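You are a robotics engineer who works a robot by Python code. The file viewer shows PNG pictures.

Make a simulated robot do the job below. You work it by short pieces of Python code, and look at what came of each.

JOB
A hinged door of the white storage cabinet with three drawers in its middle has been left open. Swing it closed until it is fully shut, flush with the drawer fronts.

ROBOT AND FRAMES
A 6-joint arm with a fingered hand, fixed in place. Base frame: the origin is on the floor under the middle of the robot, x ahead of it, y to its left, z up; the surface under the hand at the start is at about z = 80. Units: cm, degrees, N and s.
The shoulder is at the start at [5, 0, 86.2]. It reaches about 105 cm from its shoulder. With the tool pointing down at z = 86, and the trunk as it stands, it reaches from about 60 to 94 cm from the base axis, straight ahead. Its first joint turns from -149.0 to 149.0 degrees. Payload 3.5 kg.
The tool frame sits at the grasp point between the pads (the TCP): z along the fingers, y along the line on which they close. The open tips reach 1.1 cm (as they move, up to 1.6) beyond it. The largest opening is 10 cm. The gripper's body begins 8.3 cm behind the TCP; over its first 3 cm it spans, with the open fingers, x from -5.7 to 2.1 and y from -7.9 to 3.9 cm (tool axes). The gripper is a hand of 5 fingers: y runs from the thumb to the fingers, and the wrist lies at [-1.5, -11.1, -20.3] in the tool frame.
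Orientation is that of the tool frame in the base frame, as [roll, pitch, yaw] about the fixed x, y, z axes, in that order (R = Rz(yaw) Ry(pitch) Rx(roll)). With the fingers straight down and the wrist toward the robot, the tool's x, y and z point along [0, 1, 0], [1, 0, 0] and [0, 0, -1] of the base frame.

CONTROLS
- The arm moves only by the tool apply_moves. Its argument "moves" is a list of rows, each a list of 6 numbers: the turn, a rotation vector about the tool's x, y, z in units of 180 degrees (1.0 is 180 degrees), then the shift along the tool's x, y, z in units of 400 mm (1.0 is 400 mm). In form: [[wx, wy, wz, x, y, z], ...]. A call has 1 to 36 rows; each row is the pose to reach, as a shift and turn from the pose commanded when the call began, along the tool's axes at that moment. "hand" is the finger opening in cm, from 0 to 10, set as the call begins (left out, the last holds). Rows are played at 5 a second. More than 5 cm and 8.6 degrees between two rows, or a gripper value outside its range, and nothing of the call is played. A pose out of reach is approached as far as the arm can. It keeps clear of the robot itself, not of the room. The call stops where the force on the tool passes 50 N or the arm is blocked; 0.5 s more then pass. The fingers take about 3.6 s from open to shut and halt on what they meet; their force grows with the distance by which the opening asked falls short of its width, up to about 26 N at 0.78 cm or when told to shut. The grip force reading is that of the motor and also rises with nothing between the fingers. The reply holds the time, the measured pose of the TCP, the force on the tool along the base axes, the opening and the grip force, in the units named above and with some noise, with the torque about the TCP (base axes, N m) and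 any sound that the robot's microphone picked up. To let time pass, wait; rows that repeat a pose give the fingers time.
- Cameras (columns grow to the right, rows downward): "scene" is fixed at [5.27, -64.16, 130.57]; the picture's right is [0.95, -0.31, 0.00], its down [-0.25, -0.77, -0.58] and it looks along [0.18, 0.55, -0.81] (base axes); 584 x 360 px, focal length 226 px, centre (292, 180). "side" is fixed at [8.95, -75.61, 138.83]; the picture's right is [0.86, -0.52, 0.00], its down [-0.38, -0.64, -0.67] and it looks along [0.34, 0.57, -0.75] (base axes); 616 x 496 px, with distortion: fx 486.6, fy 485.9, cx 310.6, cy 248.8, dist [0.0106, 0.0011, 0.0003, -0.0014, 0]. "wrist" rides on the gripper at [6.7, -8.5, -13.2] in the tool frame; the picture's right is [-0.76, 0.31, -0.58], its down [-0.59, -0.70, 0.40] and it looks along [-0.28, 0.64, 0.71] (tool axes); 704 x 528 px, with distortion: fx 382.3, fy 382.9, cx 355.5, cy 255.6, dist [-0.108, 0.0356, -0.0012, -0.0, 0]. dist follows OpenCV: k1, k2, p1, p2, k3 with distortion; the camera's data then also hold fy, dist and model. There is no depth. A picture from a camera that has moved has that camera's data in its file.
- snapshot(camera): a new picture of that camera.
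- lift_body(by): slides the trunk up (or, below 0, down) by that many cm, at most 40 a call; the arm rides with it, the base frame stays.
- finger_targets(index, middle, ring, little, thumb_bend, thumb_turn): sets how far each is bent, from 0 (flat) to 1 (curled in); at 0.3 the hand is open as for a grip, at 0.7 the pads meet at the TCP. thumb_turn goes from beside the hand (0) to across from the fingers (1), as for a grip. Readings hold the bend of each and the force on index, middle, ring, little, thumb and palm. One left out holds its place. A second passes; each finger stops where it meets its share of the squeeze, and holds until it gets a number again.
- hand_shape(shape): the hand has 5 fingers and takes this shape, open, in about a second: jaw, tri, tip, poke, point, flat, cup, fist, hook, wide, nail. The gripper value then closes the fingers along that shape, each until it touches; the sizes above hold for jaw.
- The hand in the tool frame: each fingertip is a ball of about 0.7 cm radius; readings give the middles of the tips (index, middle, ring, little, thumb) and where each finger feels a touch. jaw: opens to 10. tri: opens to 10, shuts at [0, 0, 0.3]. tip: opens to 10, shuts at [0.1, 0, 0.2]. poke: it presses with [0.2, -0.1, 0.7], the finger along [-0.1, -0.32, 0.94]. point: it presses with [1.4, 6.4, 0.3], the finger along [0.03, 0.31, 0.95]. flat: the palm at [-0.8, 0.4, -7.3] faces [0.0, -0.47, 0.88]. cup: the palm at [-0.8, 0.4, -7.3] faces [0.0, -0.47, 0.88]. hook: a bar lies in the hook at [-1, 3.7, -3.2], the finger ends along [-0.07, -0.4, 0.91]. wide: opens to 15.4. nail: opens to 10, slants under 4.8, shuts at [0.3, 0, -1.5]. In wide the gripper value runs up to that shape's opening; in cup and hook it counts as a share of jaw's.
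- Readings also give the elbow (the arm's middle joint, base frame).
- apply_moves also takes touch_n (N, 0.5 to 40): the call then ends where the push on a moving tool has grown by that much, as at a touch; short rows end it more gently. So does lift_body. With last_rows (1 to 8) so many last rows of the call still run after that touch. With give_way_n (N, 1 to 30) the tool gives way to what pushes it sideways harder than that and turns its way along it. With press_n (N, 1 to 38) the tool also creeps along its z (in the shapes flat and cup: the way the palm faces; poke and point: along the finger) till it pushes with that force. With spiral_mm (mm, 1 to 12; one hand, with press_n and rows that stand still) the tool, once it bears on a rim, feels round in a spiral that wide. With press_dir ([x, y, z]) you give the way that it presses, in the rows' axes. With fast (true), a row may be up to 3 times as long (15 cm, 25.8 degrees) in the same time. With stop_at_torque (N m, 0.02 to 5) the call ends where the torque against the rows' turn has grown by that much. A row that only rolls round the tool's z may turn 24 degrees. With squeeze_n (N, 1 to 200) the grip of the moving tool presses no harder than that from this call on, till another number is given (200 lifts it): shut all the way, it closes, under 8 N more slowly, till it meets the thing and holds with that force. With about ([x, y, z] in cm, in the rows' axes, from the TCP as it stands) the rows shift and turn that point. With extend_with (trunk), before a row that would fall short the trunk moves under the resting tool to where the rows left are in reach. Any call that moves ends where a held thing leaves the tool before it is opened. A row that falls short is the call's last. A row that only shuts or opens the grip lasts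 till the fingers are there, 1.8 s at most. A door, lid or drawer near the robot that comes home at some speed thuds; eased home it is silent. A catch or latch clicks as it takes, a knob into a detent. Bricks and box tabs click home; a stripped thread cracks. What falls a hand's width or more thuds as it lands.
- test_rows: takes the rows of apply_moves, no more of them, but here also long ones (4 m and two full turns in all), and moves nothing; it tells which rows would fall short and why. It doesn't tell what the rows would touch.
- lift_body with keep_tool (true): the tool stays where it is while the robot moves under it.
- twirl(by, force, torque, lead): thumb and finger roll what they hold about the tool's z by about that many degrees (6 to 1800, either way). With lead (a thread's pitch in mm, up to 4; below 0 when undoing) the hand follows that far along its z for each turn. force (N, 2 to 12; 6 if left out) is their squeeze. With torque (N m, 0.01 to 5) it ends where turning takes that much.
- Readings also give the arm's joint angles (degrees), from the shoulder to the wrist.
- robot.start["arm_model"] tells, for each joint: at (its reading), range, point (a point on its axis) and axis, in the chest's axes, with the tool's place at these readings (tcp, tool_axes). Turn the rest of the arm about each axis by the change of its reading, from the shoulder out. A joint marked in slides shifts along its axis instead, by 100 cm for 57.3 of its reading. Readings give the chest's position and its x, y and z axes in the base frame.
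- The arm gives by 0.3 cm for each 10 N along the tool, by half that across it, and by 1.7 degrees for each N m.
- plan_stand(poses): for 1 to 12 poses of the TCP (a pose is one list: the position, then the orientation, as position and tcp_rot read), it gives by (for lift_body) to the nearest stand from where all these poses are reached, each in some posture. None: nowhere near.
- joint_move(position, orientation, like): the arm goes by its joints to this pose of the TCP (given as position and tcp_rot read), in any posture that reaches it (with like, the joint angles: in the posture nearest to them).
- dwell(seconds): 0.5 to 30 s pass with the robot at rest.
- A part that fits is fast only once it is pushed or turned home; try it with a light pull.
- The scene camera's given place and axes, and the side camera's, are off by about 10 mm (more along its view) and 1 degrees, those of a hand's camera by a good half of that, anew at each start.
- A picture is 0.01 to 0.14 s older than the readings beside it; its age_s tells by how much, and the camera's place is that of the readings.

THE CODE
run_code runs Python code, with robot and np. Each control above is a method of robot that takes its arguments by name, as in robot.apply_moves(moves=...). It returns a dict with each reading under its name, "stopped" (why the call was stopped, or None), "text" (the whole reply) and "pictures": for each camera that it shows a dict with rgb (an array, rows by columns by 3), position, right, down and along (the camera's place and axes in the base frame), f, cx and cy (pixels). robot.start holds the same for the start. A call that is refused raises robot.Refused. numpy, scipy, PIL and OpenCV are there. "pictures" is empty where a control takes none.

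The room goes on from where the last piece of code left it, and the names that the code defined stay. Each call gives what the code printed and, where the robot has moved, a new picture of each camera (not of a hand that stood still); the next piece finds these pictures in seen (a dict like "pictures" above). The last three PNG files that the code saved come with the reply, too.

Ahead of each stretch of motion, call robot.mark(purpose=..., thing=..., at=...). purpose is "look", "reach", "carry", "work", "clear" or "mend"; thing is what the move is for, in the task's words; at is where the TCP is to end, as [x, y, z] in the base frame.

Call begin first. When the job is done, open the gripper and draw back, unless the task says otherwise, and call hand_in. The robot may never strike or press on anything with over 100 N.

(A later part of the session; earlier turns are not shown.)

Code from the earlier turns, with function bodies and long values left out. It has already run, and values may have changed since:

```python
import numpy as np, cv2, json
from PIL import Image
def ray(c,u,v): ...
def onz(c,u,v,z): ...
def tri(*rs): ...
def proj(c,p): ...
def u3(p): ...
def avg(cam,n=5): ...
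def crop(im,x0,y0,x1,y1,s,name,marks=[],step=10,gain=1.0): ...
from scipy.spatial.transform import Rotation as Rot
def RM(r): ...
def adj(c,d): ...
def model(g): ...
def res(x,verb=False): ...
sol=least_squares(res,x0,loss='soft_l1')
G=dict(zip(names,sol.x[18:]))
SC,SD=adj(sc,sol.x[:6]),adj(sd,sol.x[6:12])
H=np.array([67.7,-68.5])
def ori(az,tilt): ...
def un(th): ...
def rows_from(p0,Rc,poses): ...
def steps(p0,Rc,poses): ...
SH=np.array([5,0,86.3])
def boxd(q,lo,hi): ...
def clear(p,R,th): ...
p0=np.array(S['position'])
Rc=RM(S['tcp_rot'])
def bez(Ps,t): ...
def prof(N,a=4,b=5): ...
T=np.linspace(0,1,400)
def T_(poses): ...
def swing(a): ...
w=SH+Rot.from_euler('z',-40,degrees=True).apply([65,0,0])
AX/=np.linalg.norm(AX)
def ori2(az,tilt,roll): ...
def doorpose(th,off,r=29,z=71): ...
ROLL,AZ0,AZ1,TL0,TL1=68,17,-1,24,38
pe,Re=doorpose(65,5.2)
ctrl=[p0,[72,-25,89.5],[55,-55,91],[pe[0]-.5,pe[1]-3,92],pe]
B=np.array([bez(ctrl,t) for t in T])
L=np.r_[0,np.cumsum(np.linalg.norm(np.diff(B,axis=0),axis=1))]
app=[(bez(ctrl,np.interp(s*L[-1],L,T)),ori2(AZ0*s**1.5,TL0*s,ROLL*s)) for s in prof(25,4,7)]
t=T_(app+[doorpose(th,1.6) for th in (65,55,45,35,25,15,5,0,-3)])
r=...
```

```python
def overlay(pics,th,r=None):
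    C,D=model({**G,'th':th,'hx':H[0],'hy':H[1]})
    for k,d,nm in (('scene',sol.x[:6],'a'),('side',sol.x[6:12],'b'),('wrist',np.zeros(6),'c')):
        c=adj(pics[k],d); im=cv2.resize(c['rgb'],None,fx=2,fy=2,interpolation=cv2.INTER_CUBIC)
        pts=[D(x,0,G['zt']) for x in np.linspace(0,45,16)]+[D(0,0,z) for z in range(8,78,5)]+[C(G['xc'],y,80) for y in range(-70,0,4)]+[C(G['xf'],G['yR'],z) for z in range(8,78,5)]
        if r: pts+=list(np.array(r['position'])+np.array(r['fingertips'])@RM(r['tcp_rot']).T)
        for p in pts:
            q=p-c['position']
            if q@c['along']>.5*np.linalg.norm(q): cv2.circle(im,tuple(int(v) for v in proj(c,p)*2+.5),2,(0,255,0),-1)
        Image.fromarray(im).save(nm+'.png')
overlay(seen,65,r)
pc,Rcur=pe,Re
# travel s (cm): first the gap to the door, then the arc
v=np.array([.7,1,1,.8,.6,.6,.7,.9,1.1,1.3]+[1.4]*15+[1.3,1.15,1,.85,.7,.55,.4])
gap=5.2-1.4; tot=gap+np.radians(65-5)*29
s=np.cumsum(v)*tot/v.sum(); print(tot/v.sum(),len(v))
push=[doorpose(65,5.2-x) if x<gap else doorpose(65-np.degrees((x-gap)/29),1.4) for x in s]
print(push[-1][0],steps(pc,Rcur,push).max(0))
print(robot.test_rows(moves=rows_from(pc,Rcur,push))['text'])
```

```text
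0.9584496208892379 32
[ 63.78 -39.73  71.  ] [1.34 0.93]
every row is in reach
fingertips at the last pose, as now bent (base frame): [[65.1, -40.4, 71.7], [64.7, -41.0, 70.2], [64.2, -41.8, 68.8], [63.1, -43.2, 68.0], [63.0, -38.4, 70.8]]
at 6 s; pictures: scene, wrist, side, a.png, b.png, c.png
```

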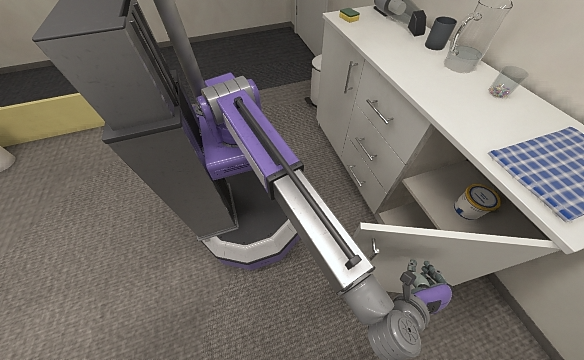

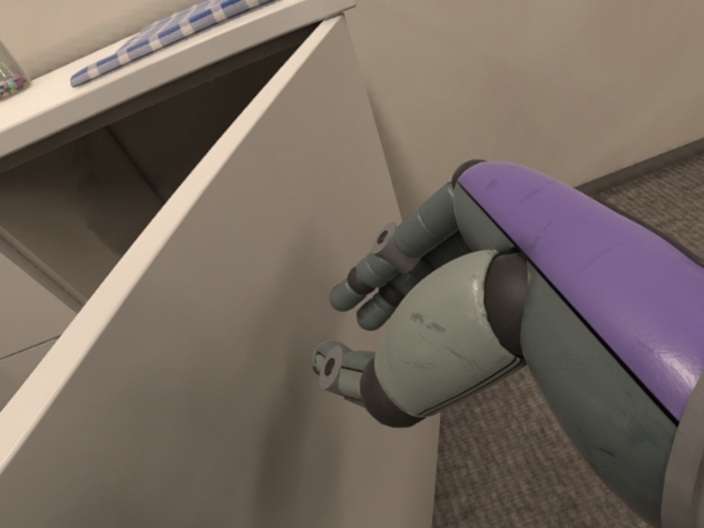

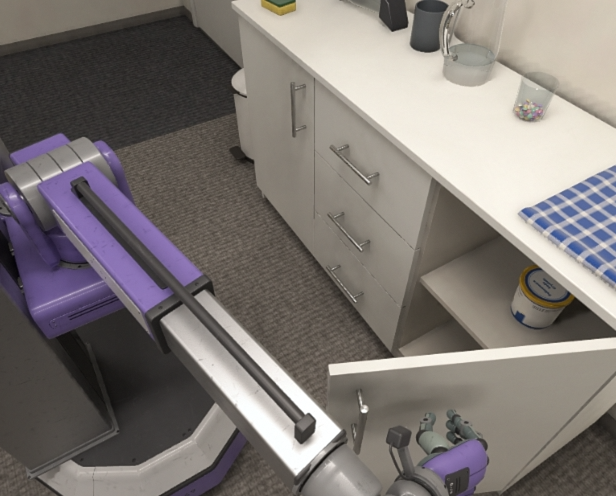

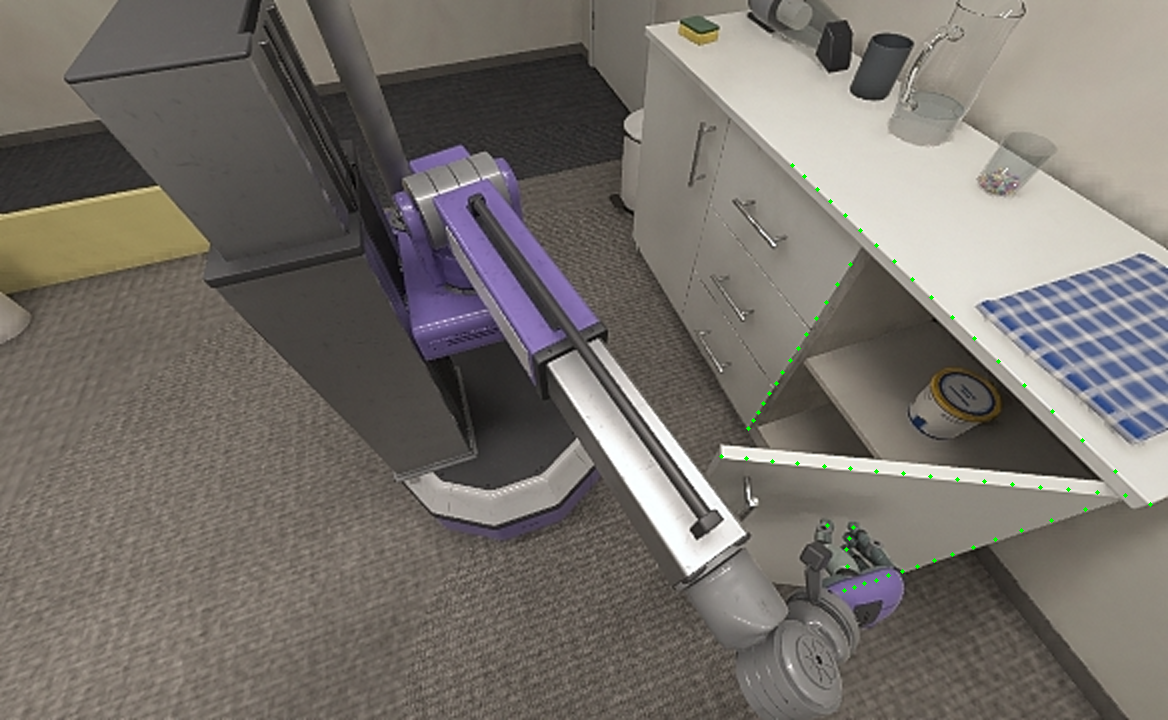

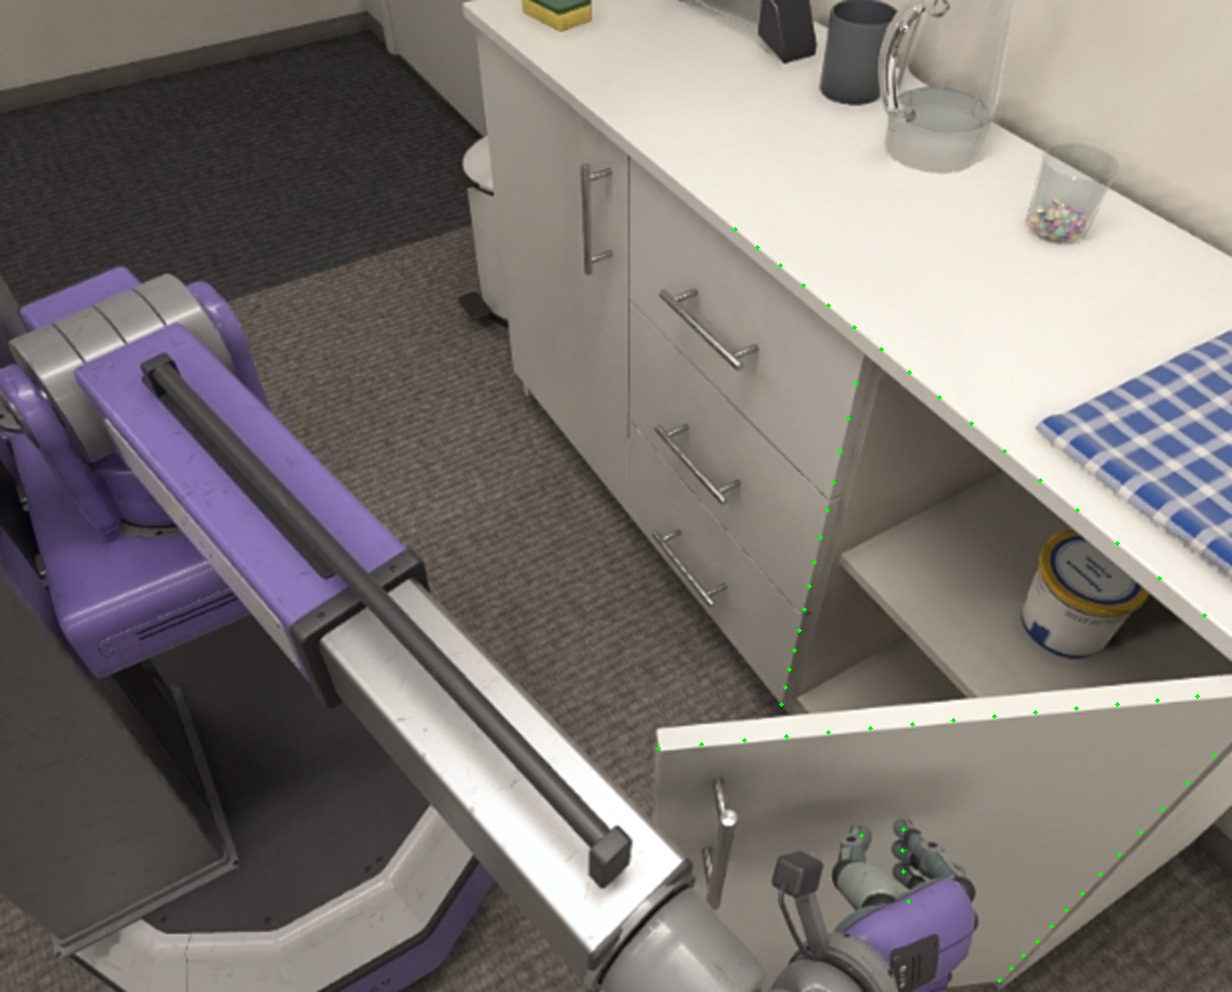

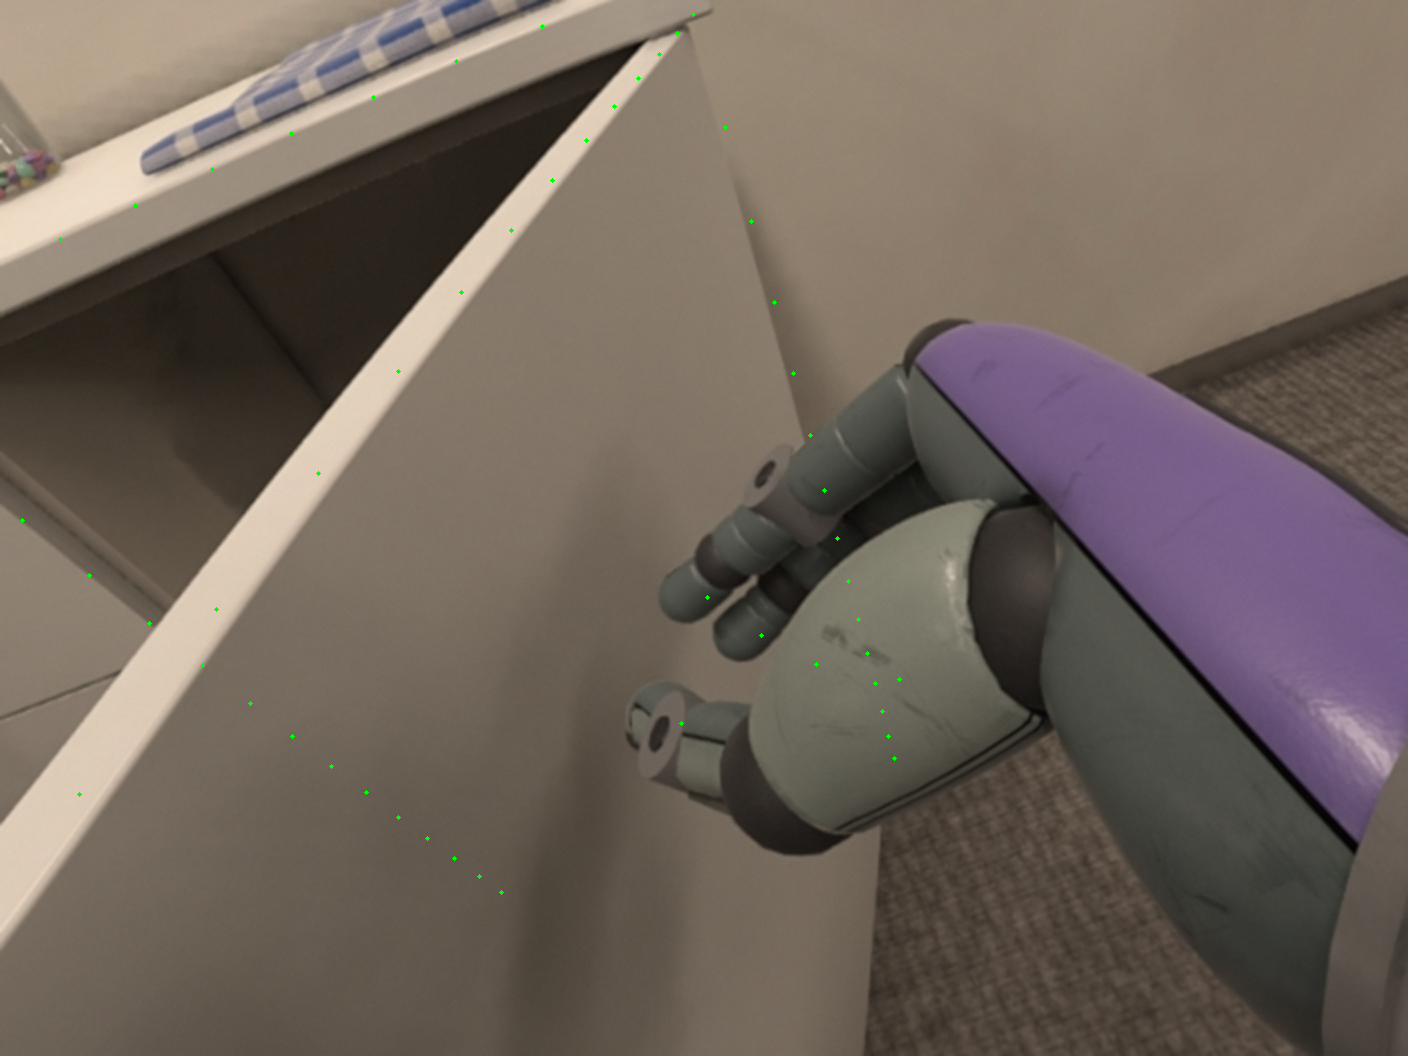

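```python
robot.mark(purpose='work',thing='open door of the white storage cabinet',at=push[-1][0].tolist())
r=robot.apply_moves(moves=rows_from(pc,Rcur,push));print(r['text'],r['stopped'])
if r['stopped'] is None: pc,Rcur=push[-1]
```

```text
time: 12.9
position: [63.66, -39.69, 70.97]
tcp_rot: [164.7, -62.7, 55.9]
ft_force: [-0.1, 0.1, -0.2]
torque: [-0.01, -0.01, 0.04]
width: 1.65
finger_force: 0.1
shape: jaw
bend: [0.65, 0.64, 0.64, 0.64, 0.65, 1.0]
finger forces: [0.1, 0.0, 0.1, 0.1, 0.1, 0.0]
fingertips: [[0.55, 1.48, 0.35], [-1.08, 1.38, 0.23], [-2.72, 1.56, 0.11], [-4.29, 1.74, -1.09], [0.03, -1.62, 0.31]]
joint angles: [49.8, 81.2, 0.0, 5.5, 76.1, -49.6, -19.8]
elbow: [35.43, -36.11, 78.8]
joints allow a turn about the tool's z of: [140.0, -120.0]
trunk travel left (down, up): [-35.7, 35.3]
chest position: [-0.05, -0.12, 86.2]
chest axes: [[1.0, 0.0, -0.0004], [0.0, 1.0, 0.0004], [0.0004, -0.0004, 1.0]]
heard: click None
at 13 s; pictures: scene, wrist, side
```

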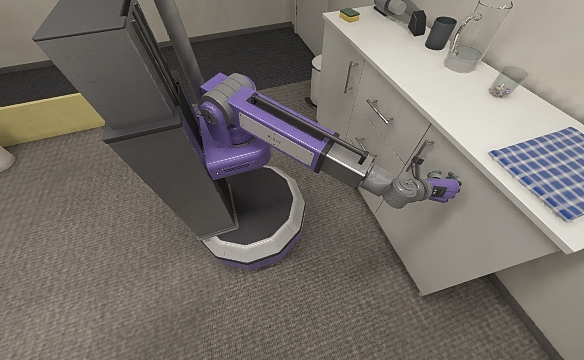

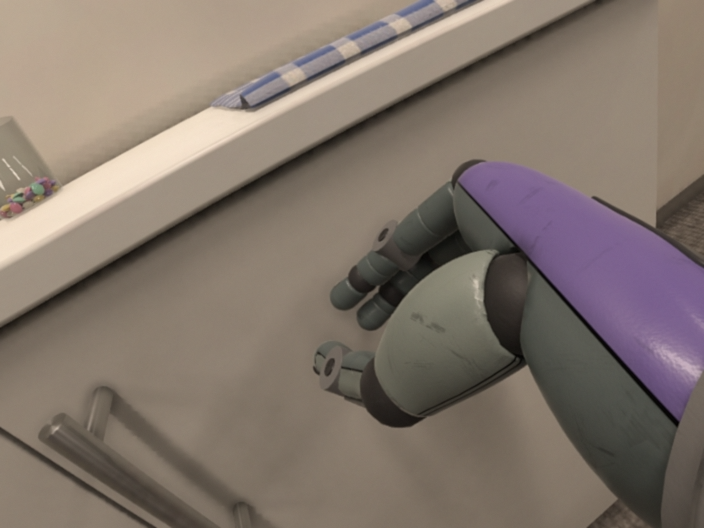

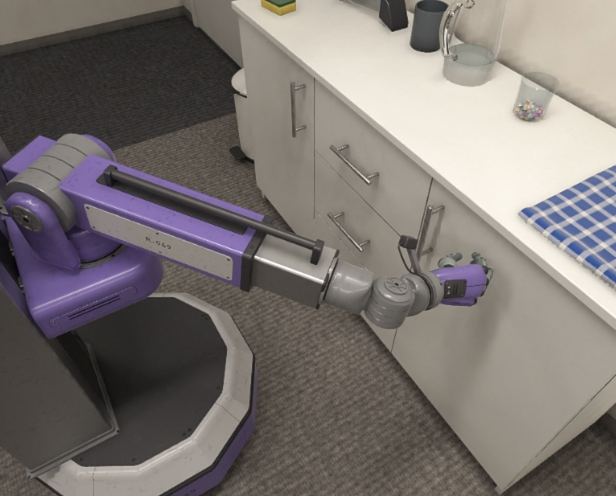

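```python
A2={k:avg(k,4) for k in ('scene','side')}
C,D=model(G)
crop(A2['side']['rgb'],380,160,480,270,10,'a.png',[proj(SD,C(G['xf'],G['yR'],z)) for z in (55,65,74)])
crop(A2['side']['rgb'],330,290,530,496,6,'b.png',[proj(SD,C(G['xf'],y,G['zb'])) for y in range(-68,0,9)])
crop(A2['scene']['rgb'],340,100,480,300,6,'c.png',[proj(SC,C(G['xf'],y,G['zb'])) for y in range(-68,0,9)])
```

```text
at 13 s; pictures: a.png, b.png, c.png
```

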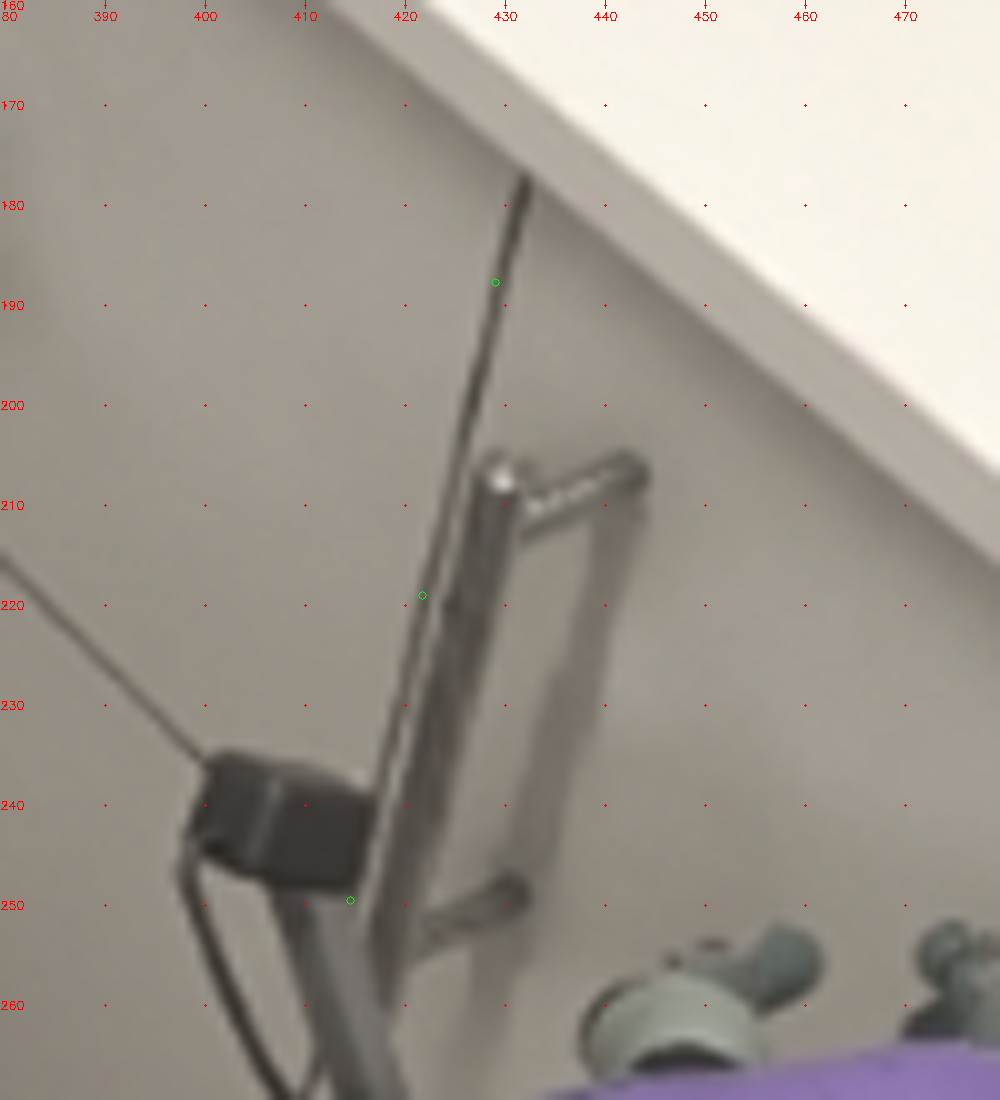

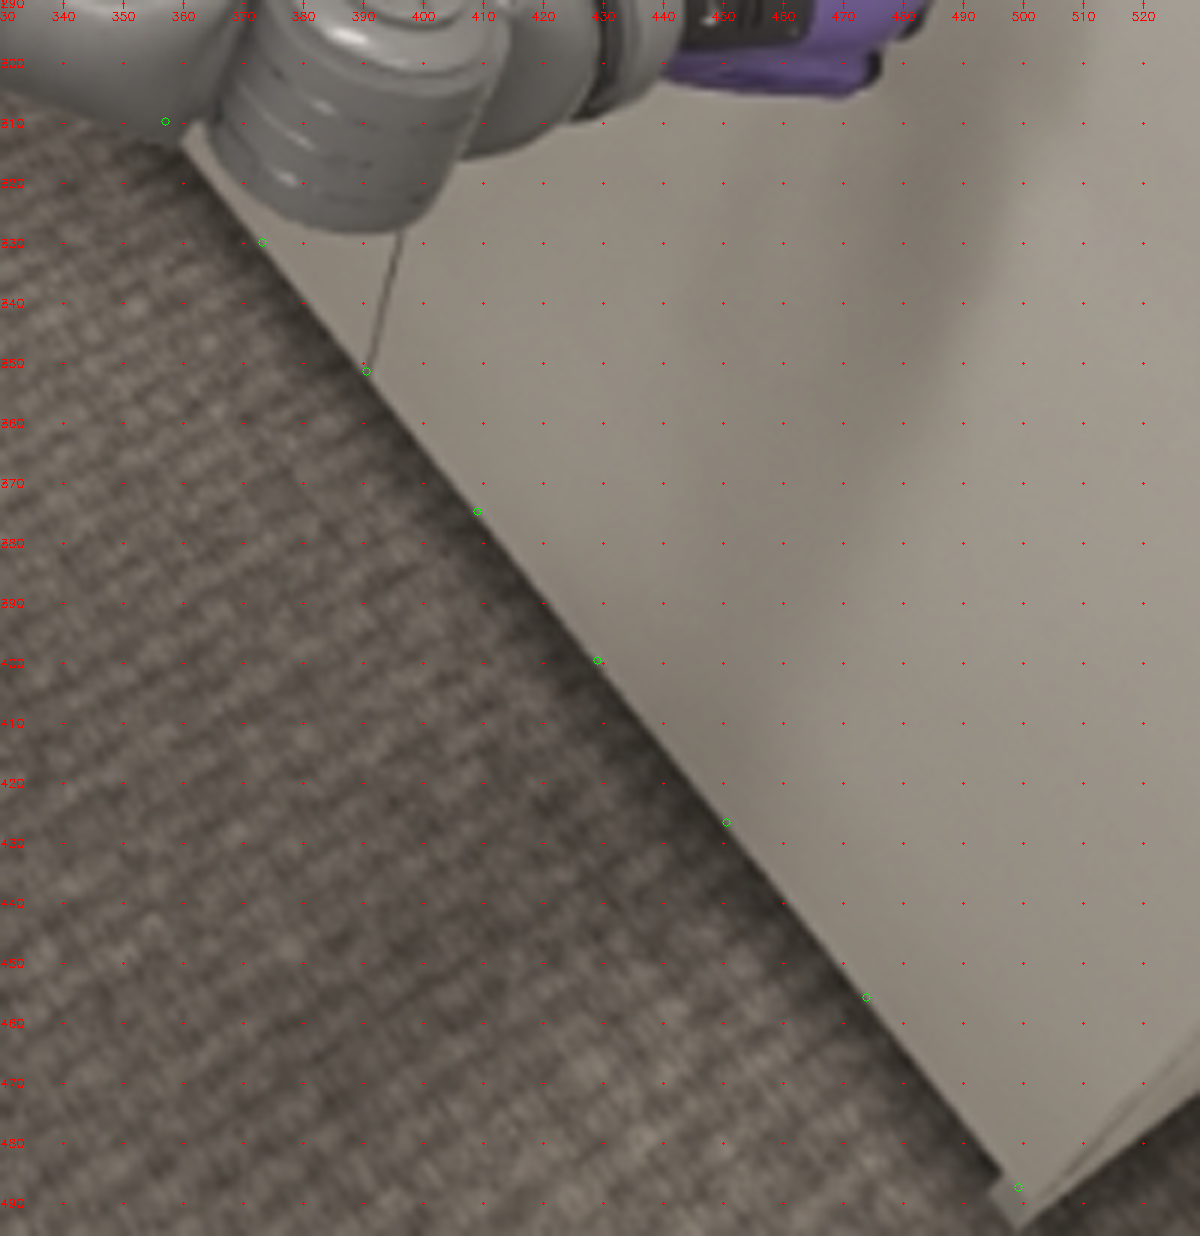

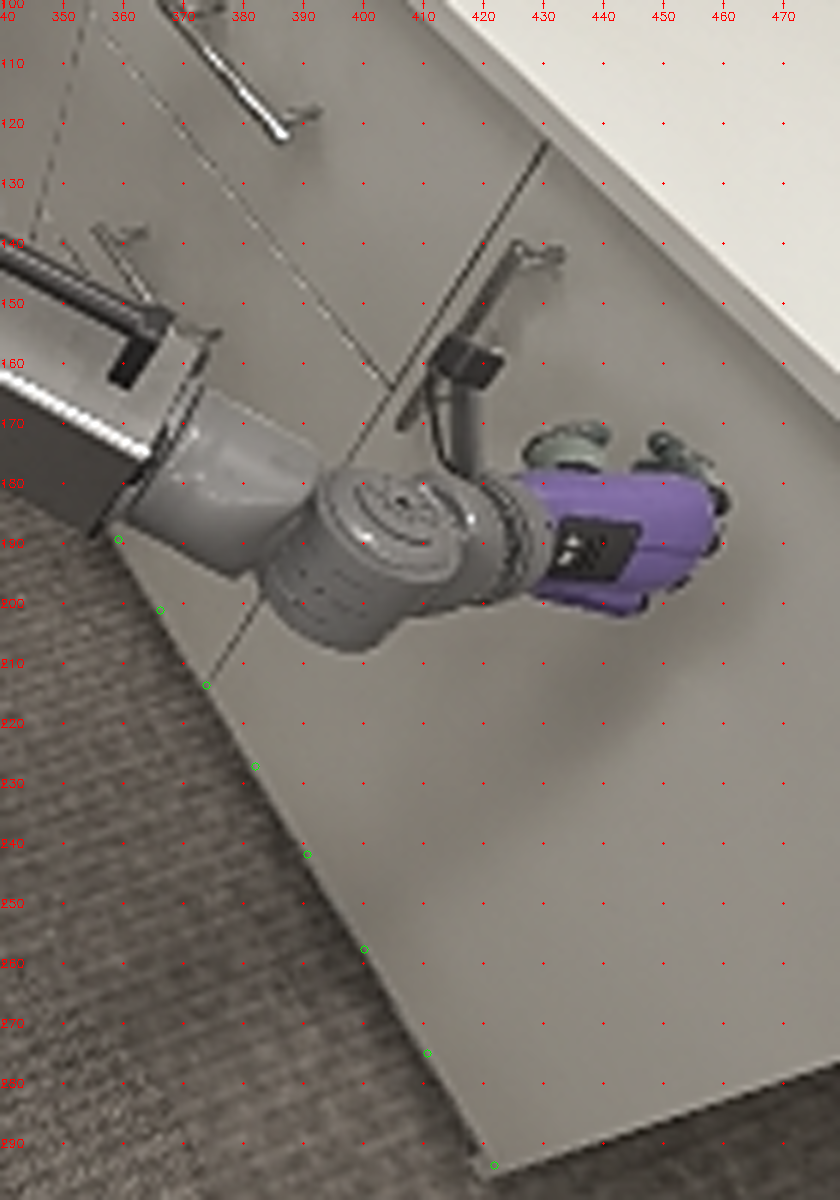

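```python
goal=np.array([51.,-50,74])
back=[(pc+(goal-pc)*s,Rcur) for s in prof(12,3,4)]
t=robot.test_rows(moves=rows_from(pc,Rcur,back))['text'];print(t)
if t.startswith('every'):
    robot.mark(purpose='clear',thing='door of the white storage cabinet',at=goal.tolist())
    r=robot.apply_moves(moves=rows_from(pc,Rcur,back),hand=10);print(r['text'],r['stopped'])
```

```text
every row is in reach
fingertips at the last pose, as now bent (base frame): [[52.4, -50.7, 74.7], [51.9, -51.3, 73.1], [51.4, -52.1, 71.8], [50.3, -53.5, 70.9], [50.2, -48.7, 73.8]]
time: 15.5
position: [51.05, -49.95, 73.94]
tcp_rot: [164.6, -62.9, 56.1]
ft_force: [0.6, 0.2, -0.3]
torque: [0.0, 0.0, 0.0]
width: 10.0
finger_force: 0.0
shape: jaw
bend: [0.3, 0.3, 0.29, 0.3, 0.26, 0.98]
finger forces: [0.0, 0.0, 0.1, 0.1, 0.0, 0.0]
fingertips: [[0.6, 5.51, 0.01], [-1.13, 5.76, 0.43], [-2.73, 5.79, 0.0], [-4.4, 5.33, -2.02], [-0.02, -5.93, 0.34]]
joint angles: [66.0, 84.4, 0.0, 6.4, 74.7, -65.9, -21.0]
elbow: [25.11, -44.79, 81.72]
joints allow a turn about the tool's z of: [120.0, -50.0]
trunk travel left (down, up): [-35.7, 35.3]
chest position: [-0.08, -0.15, 86.2]
chest axes: [[1.0, 0.0, 0.0], [0.0, 1.0, 0.0007], [0.0, -0.0007, 1.0]] None
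at 16 s; pictures: scene, wrist, side
```

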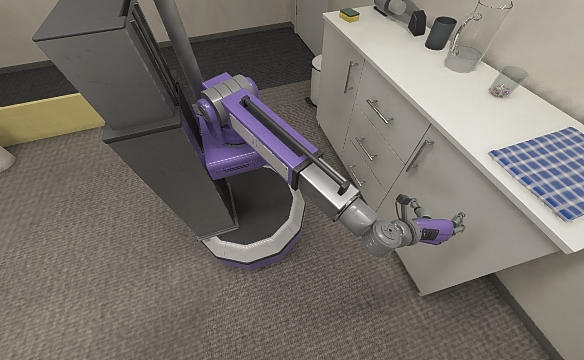

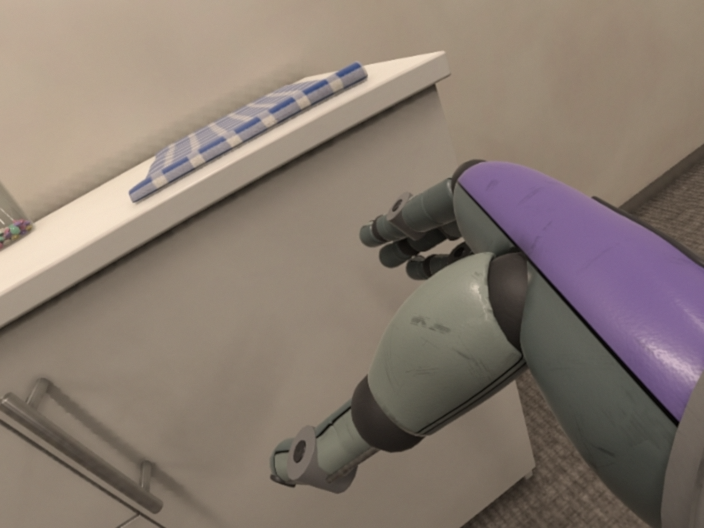

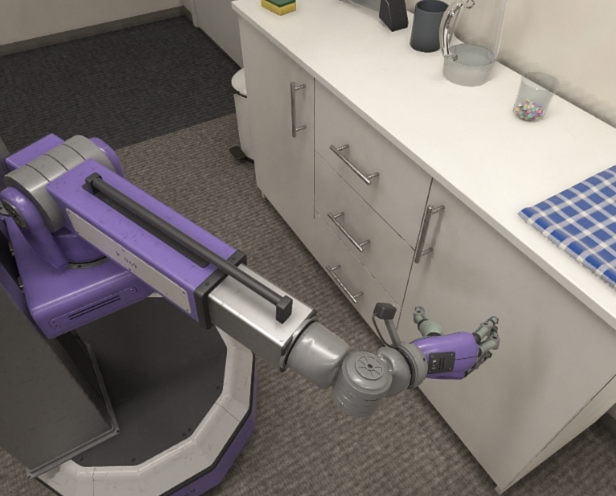

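Request:
hand_in()

```text
Handed in.
```

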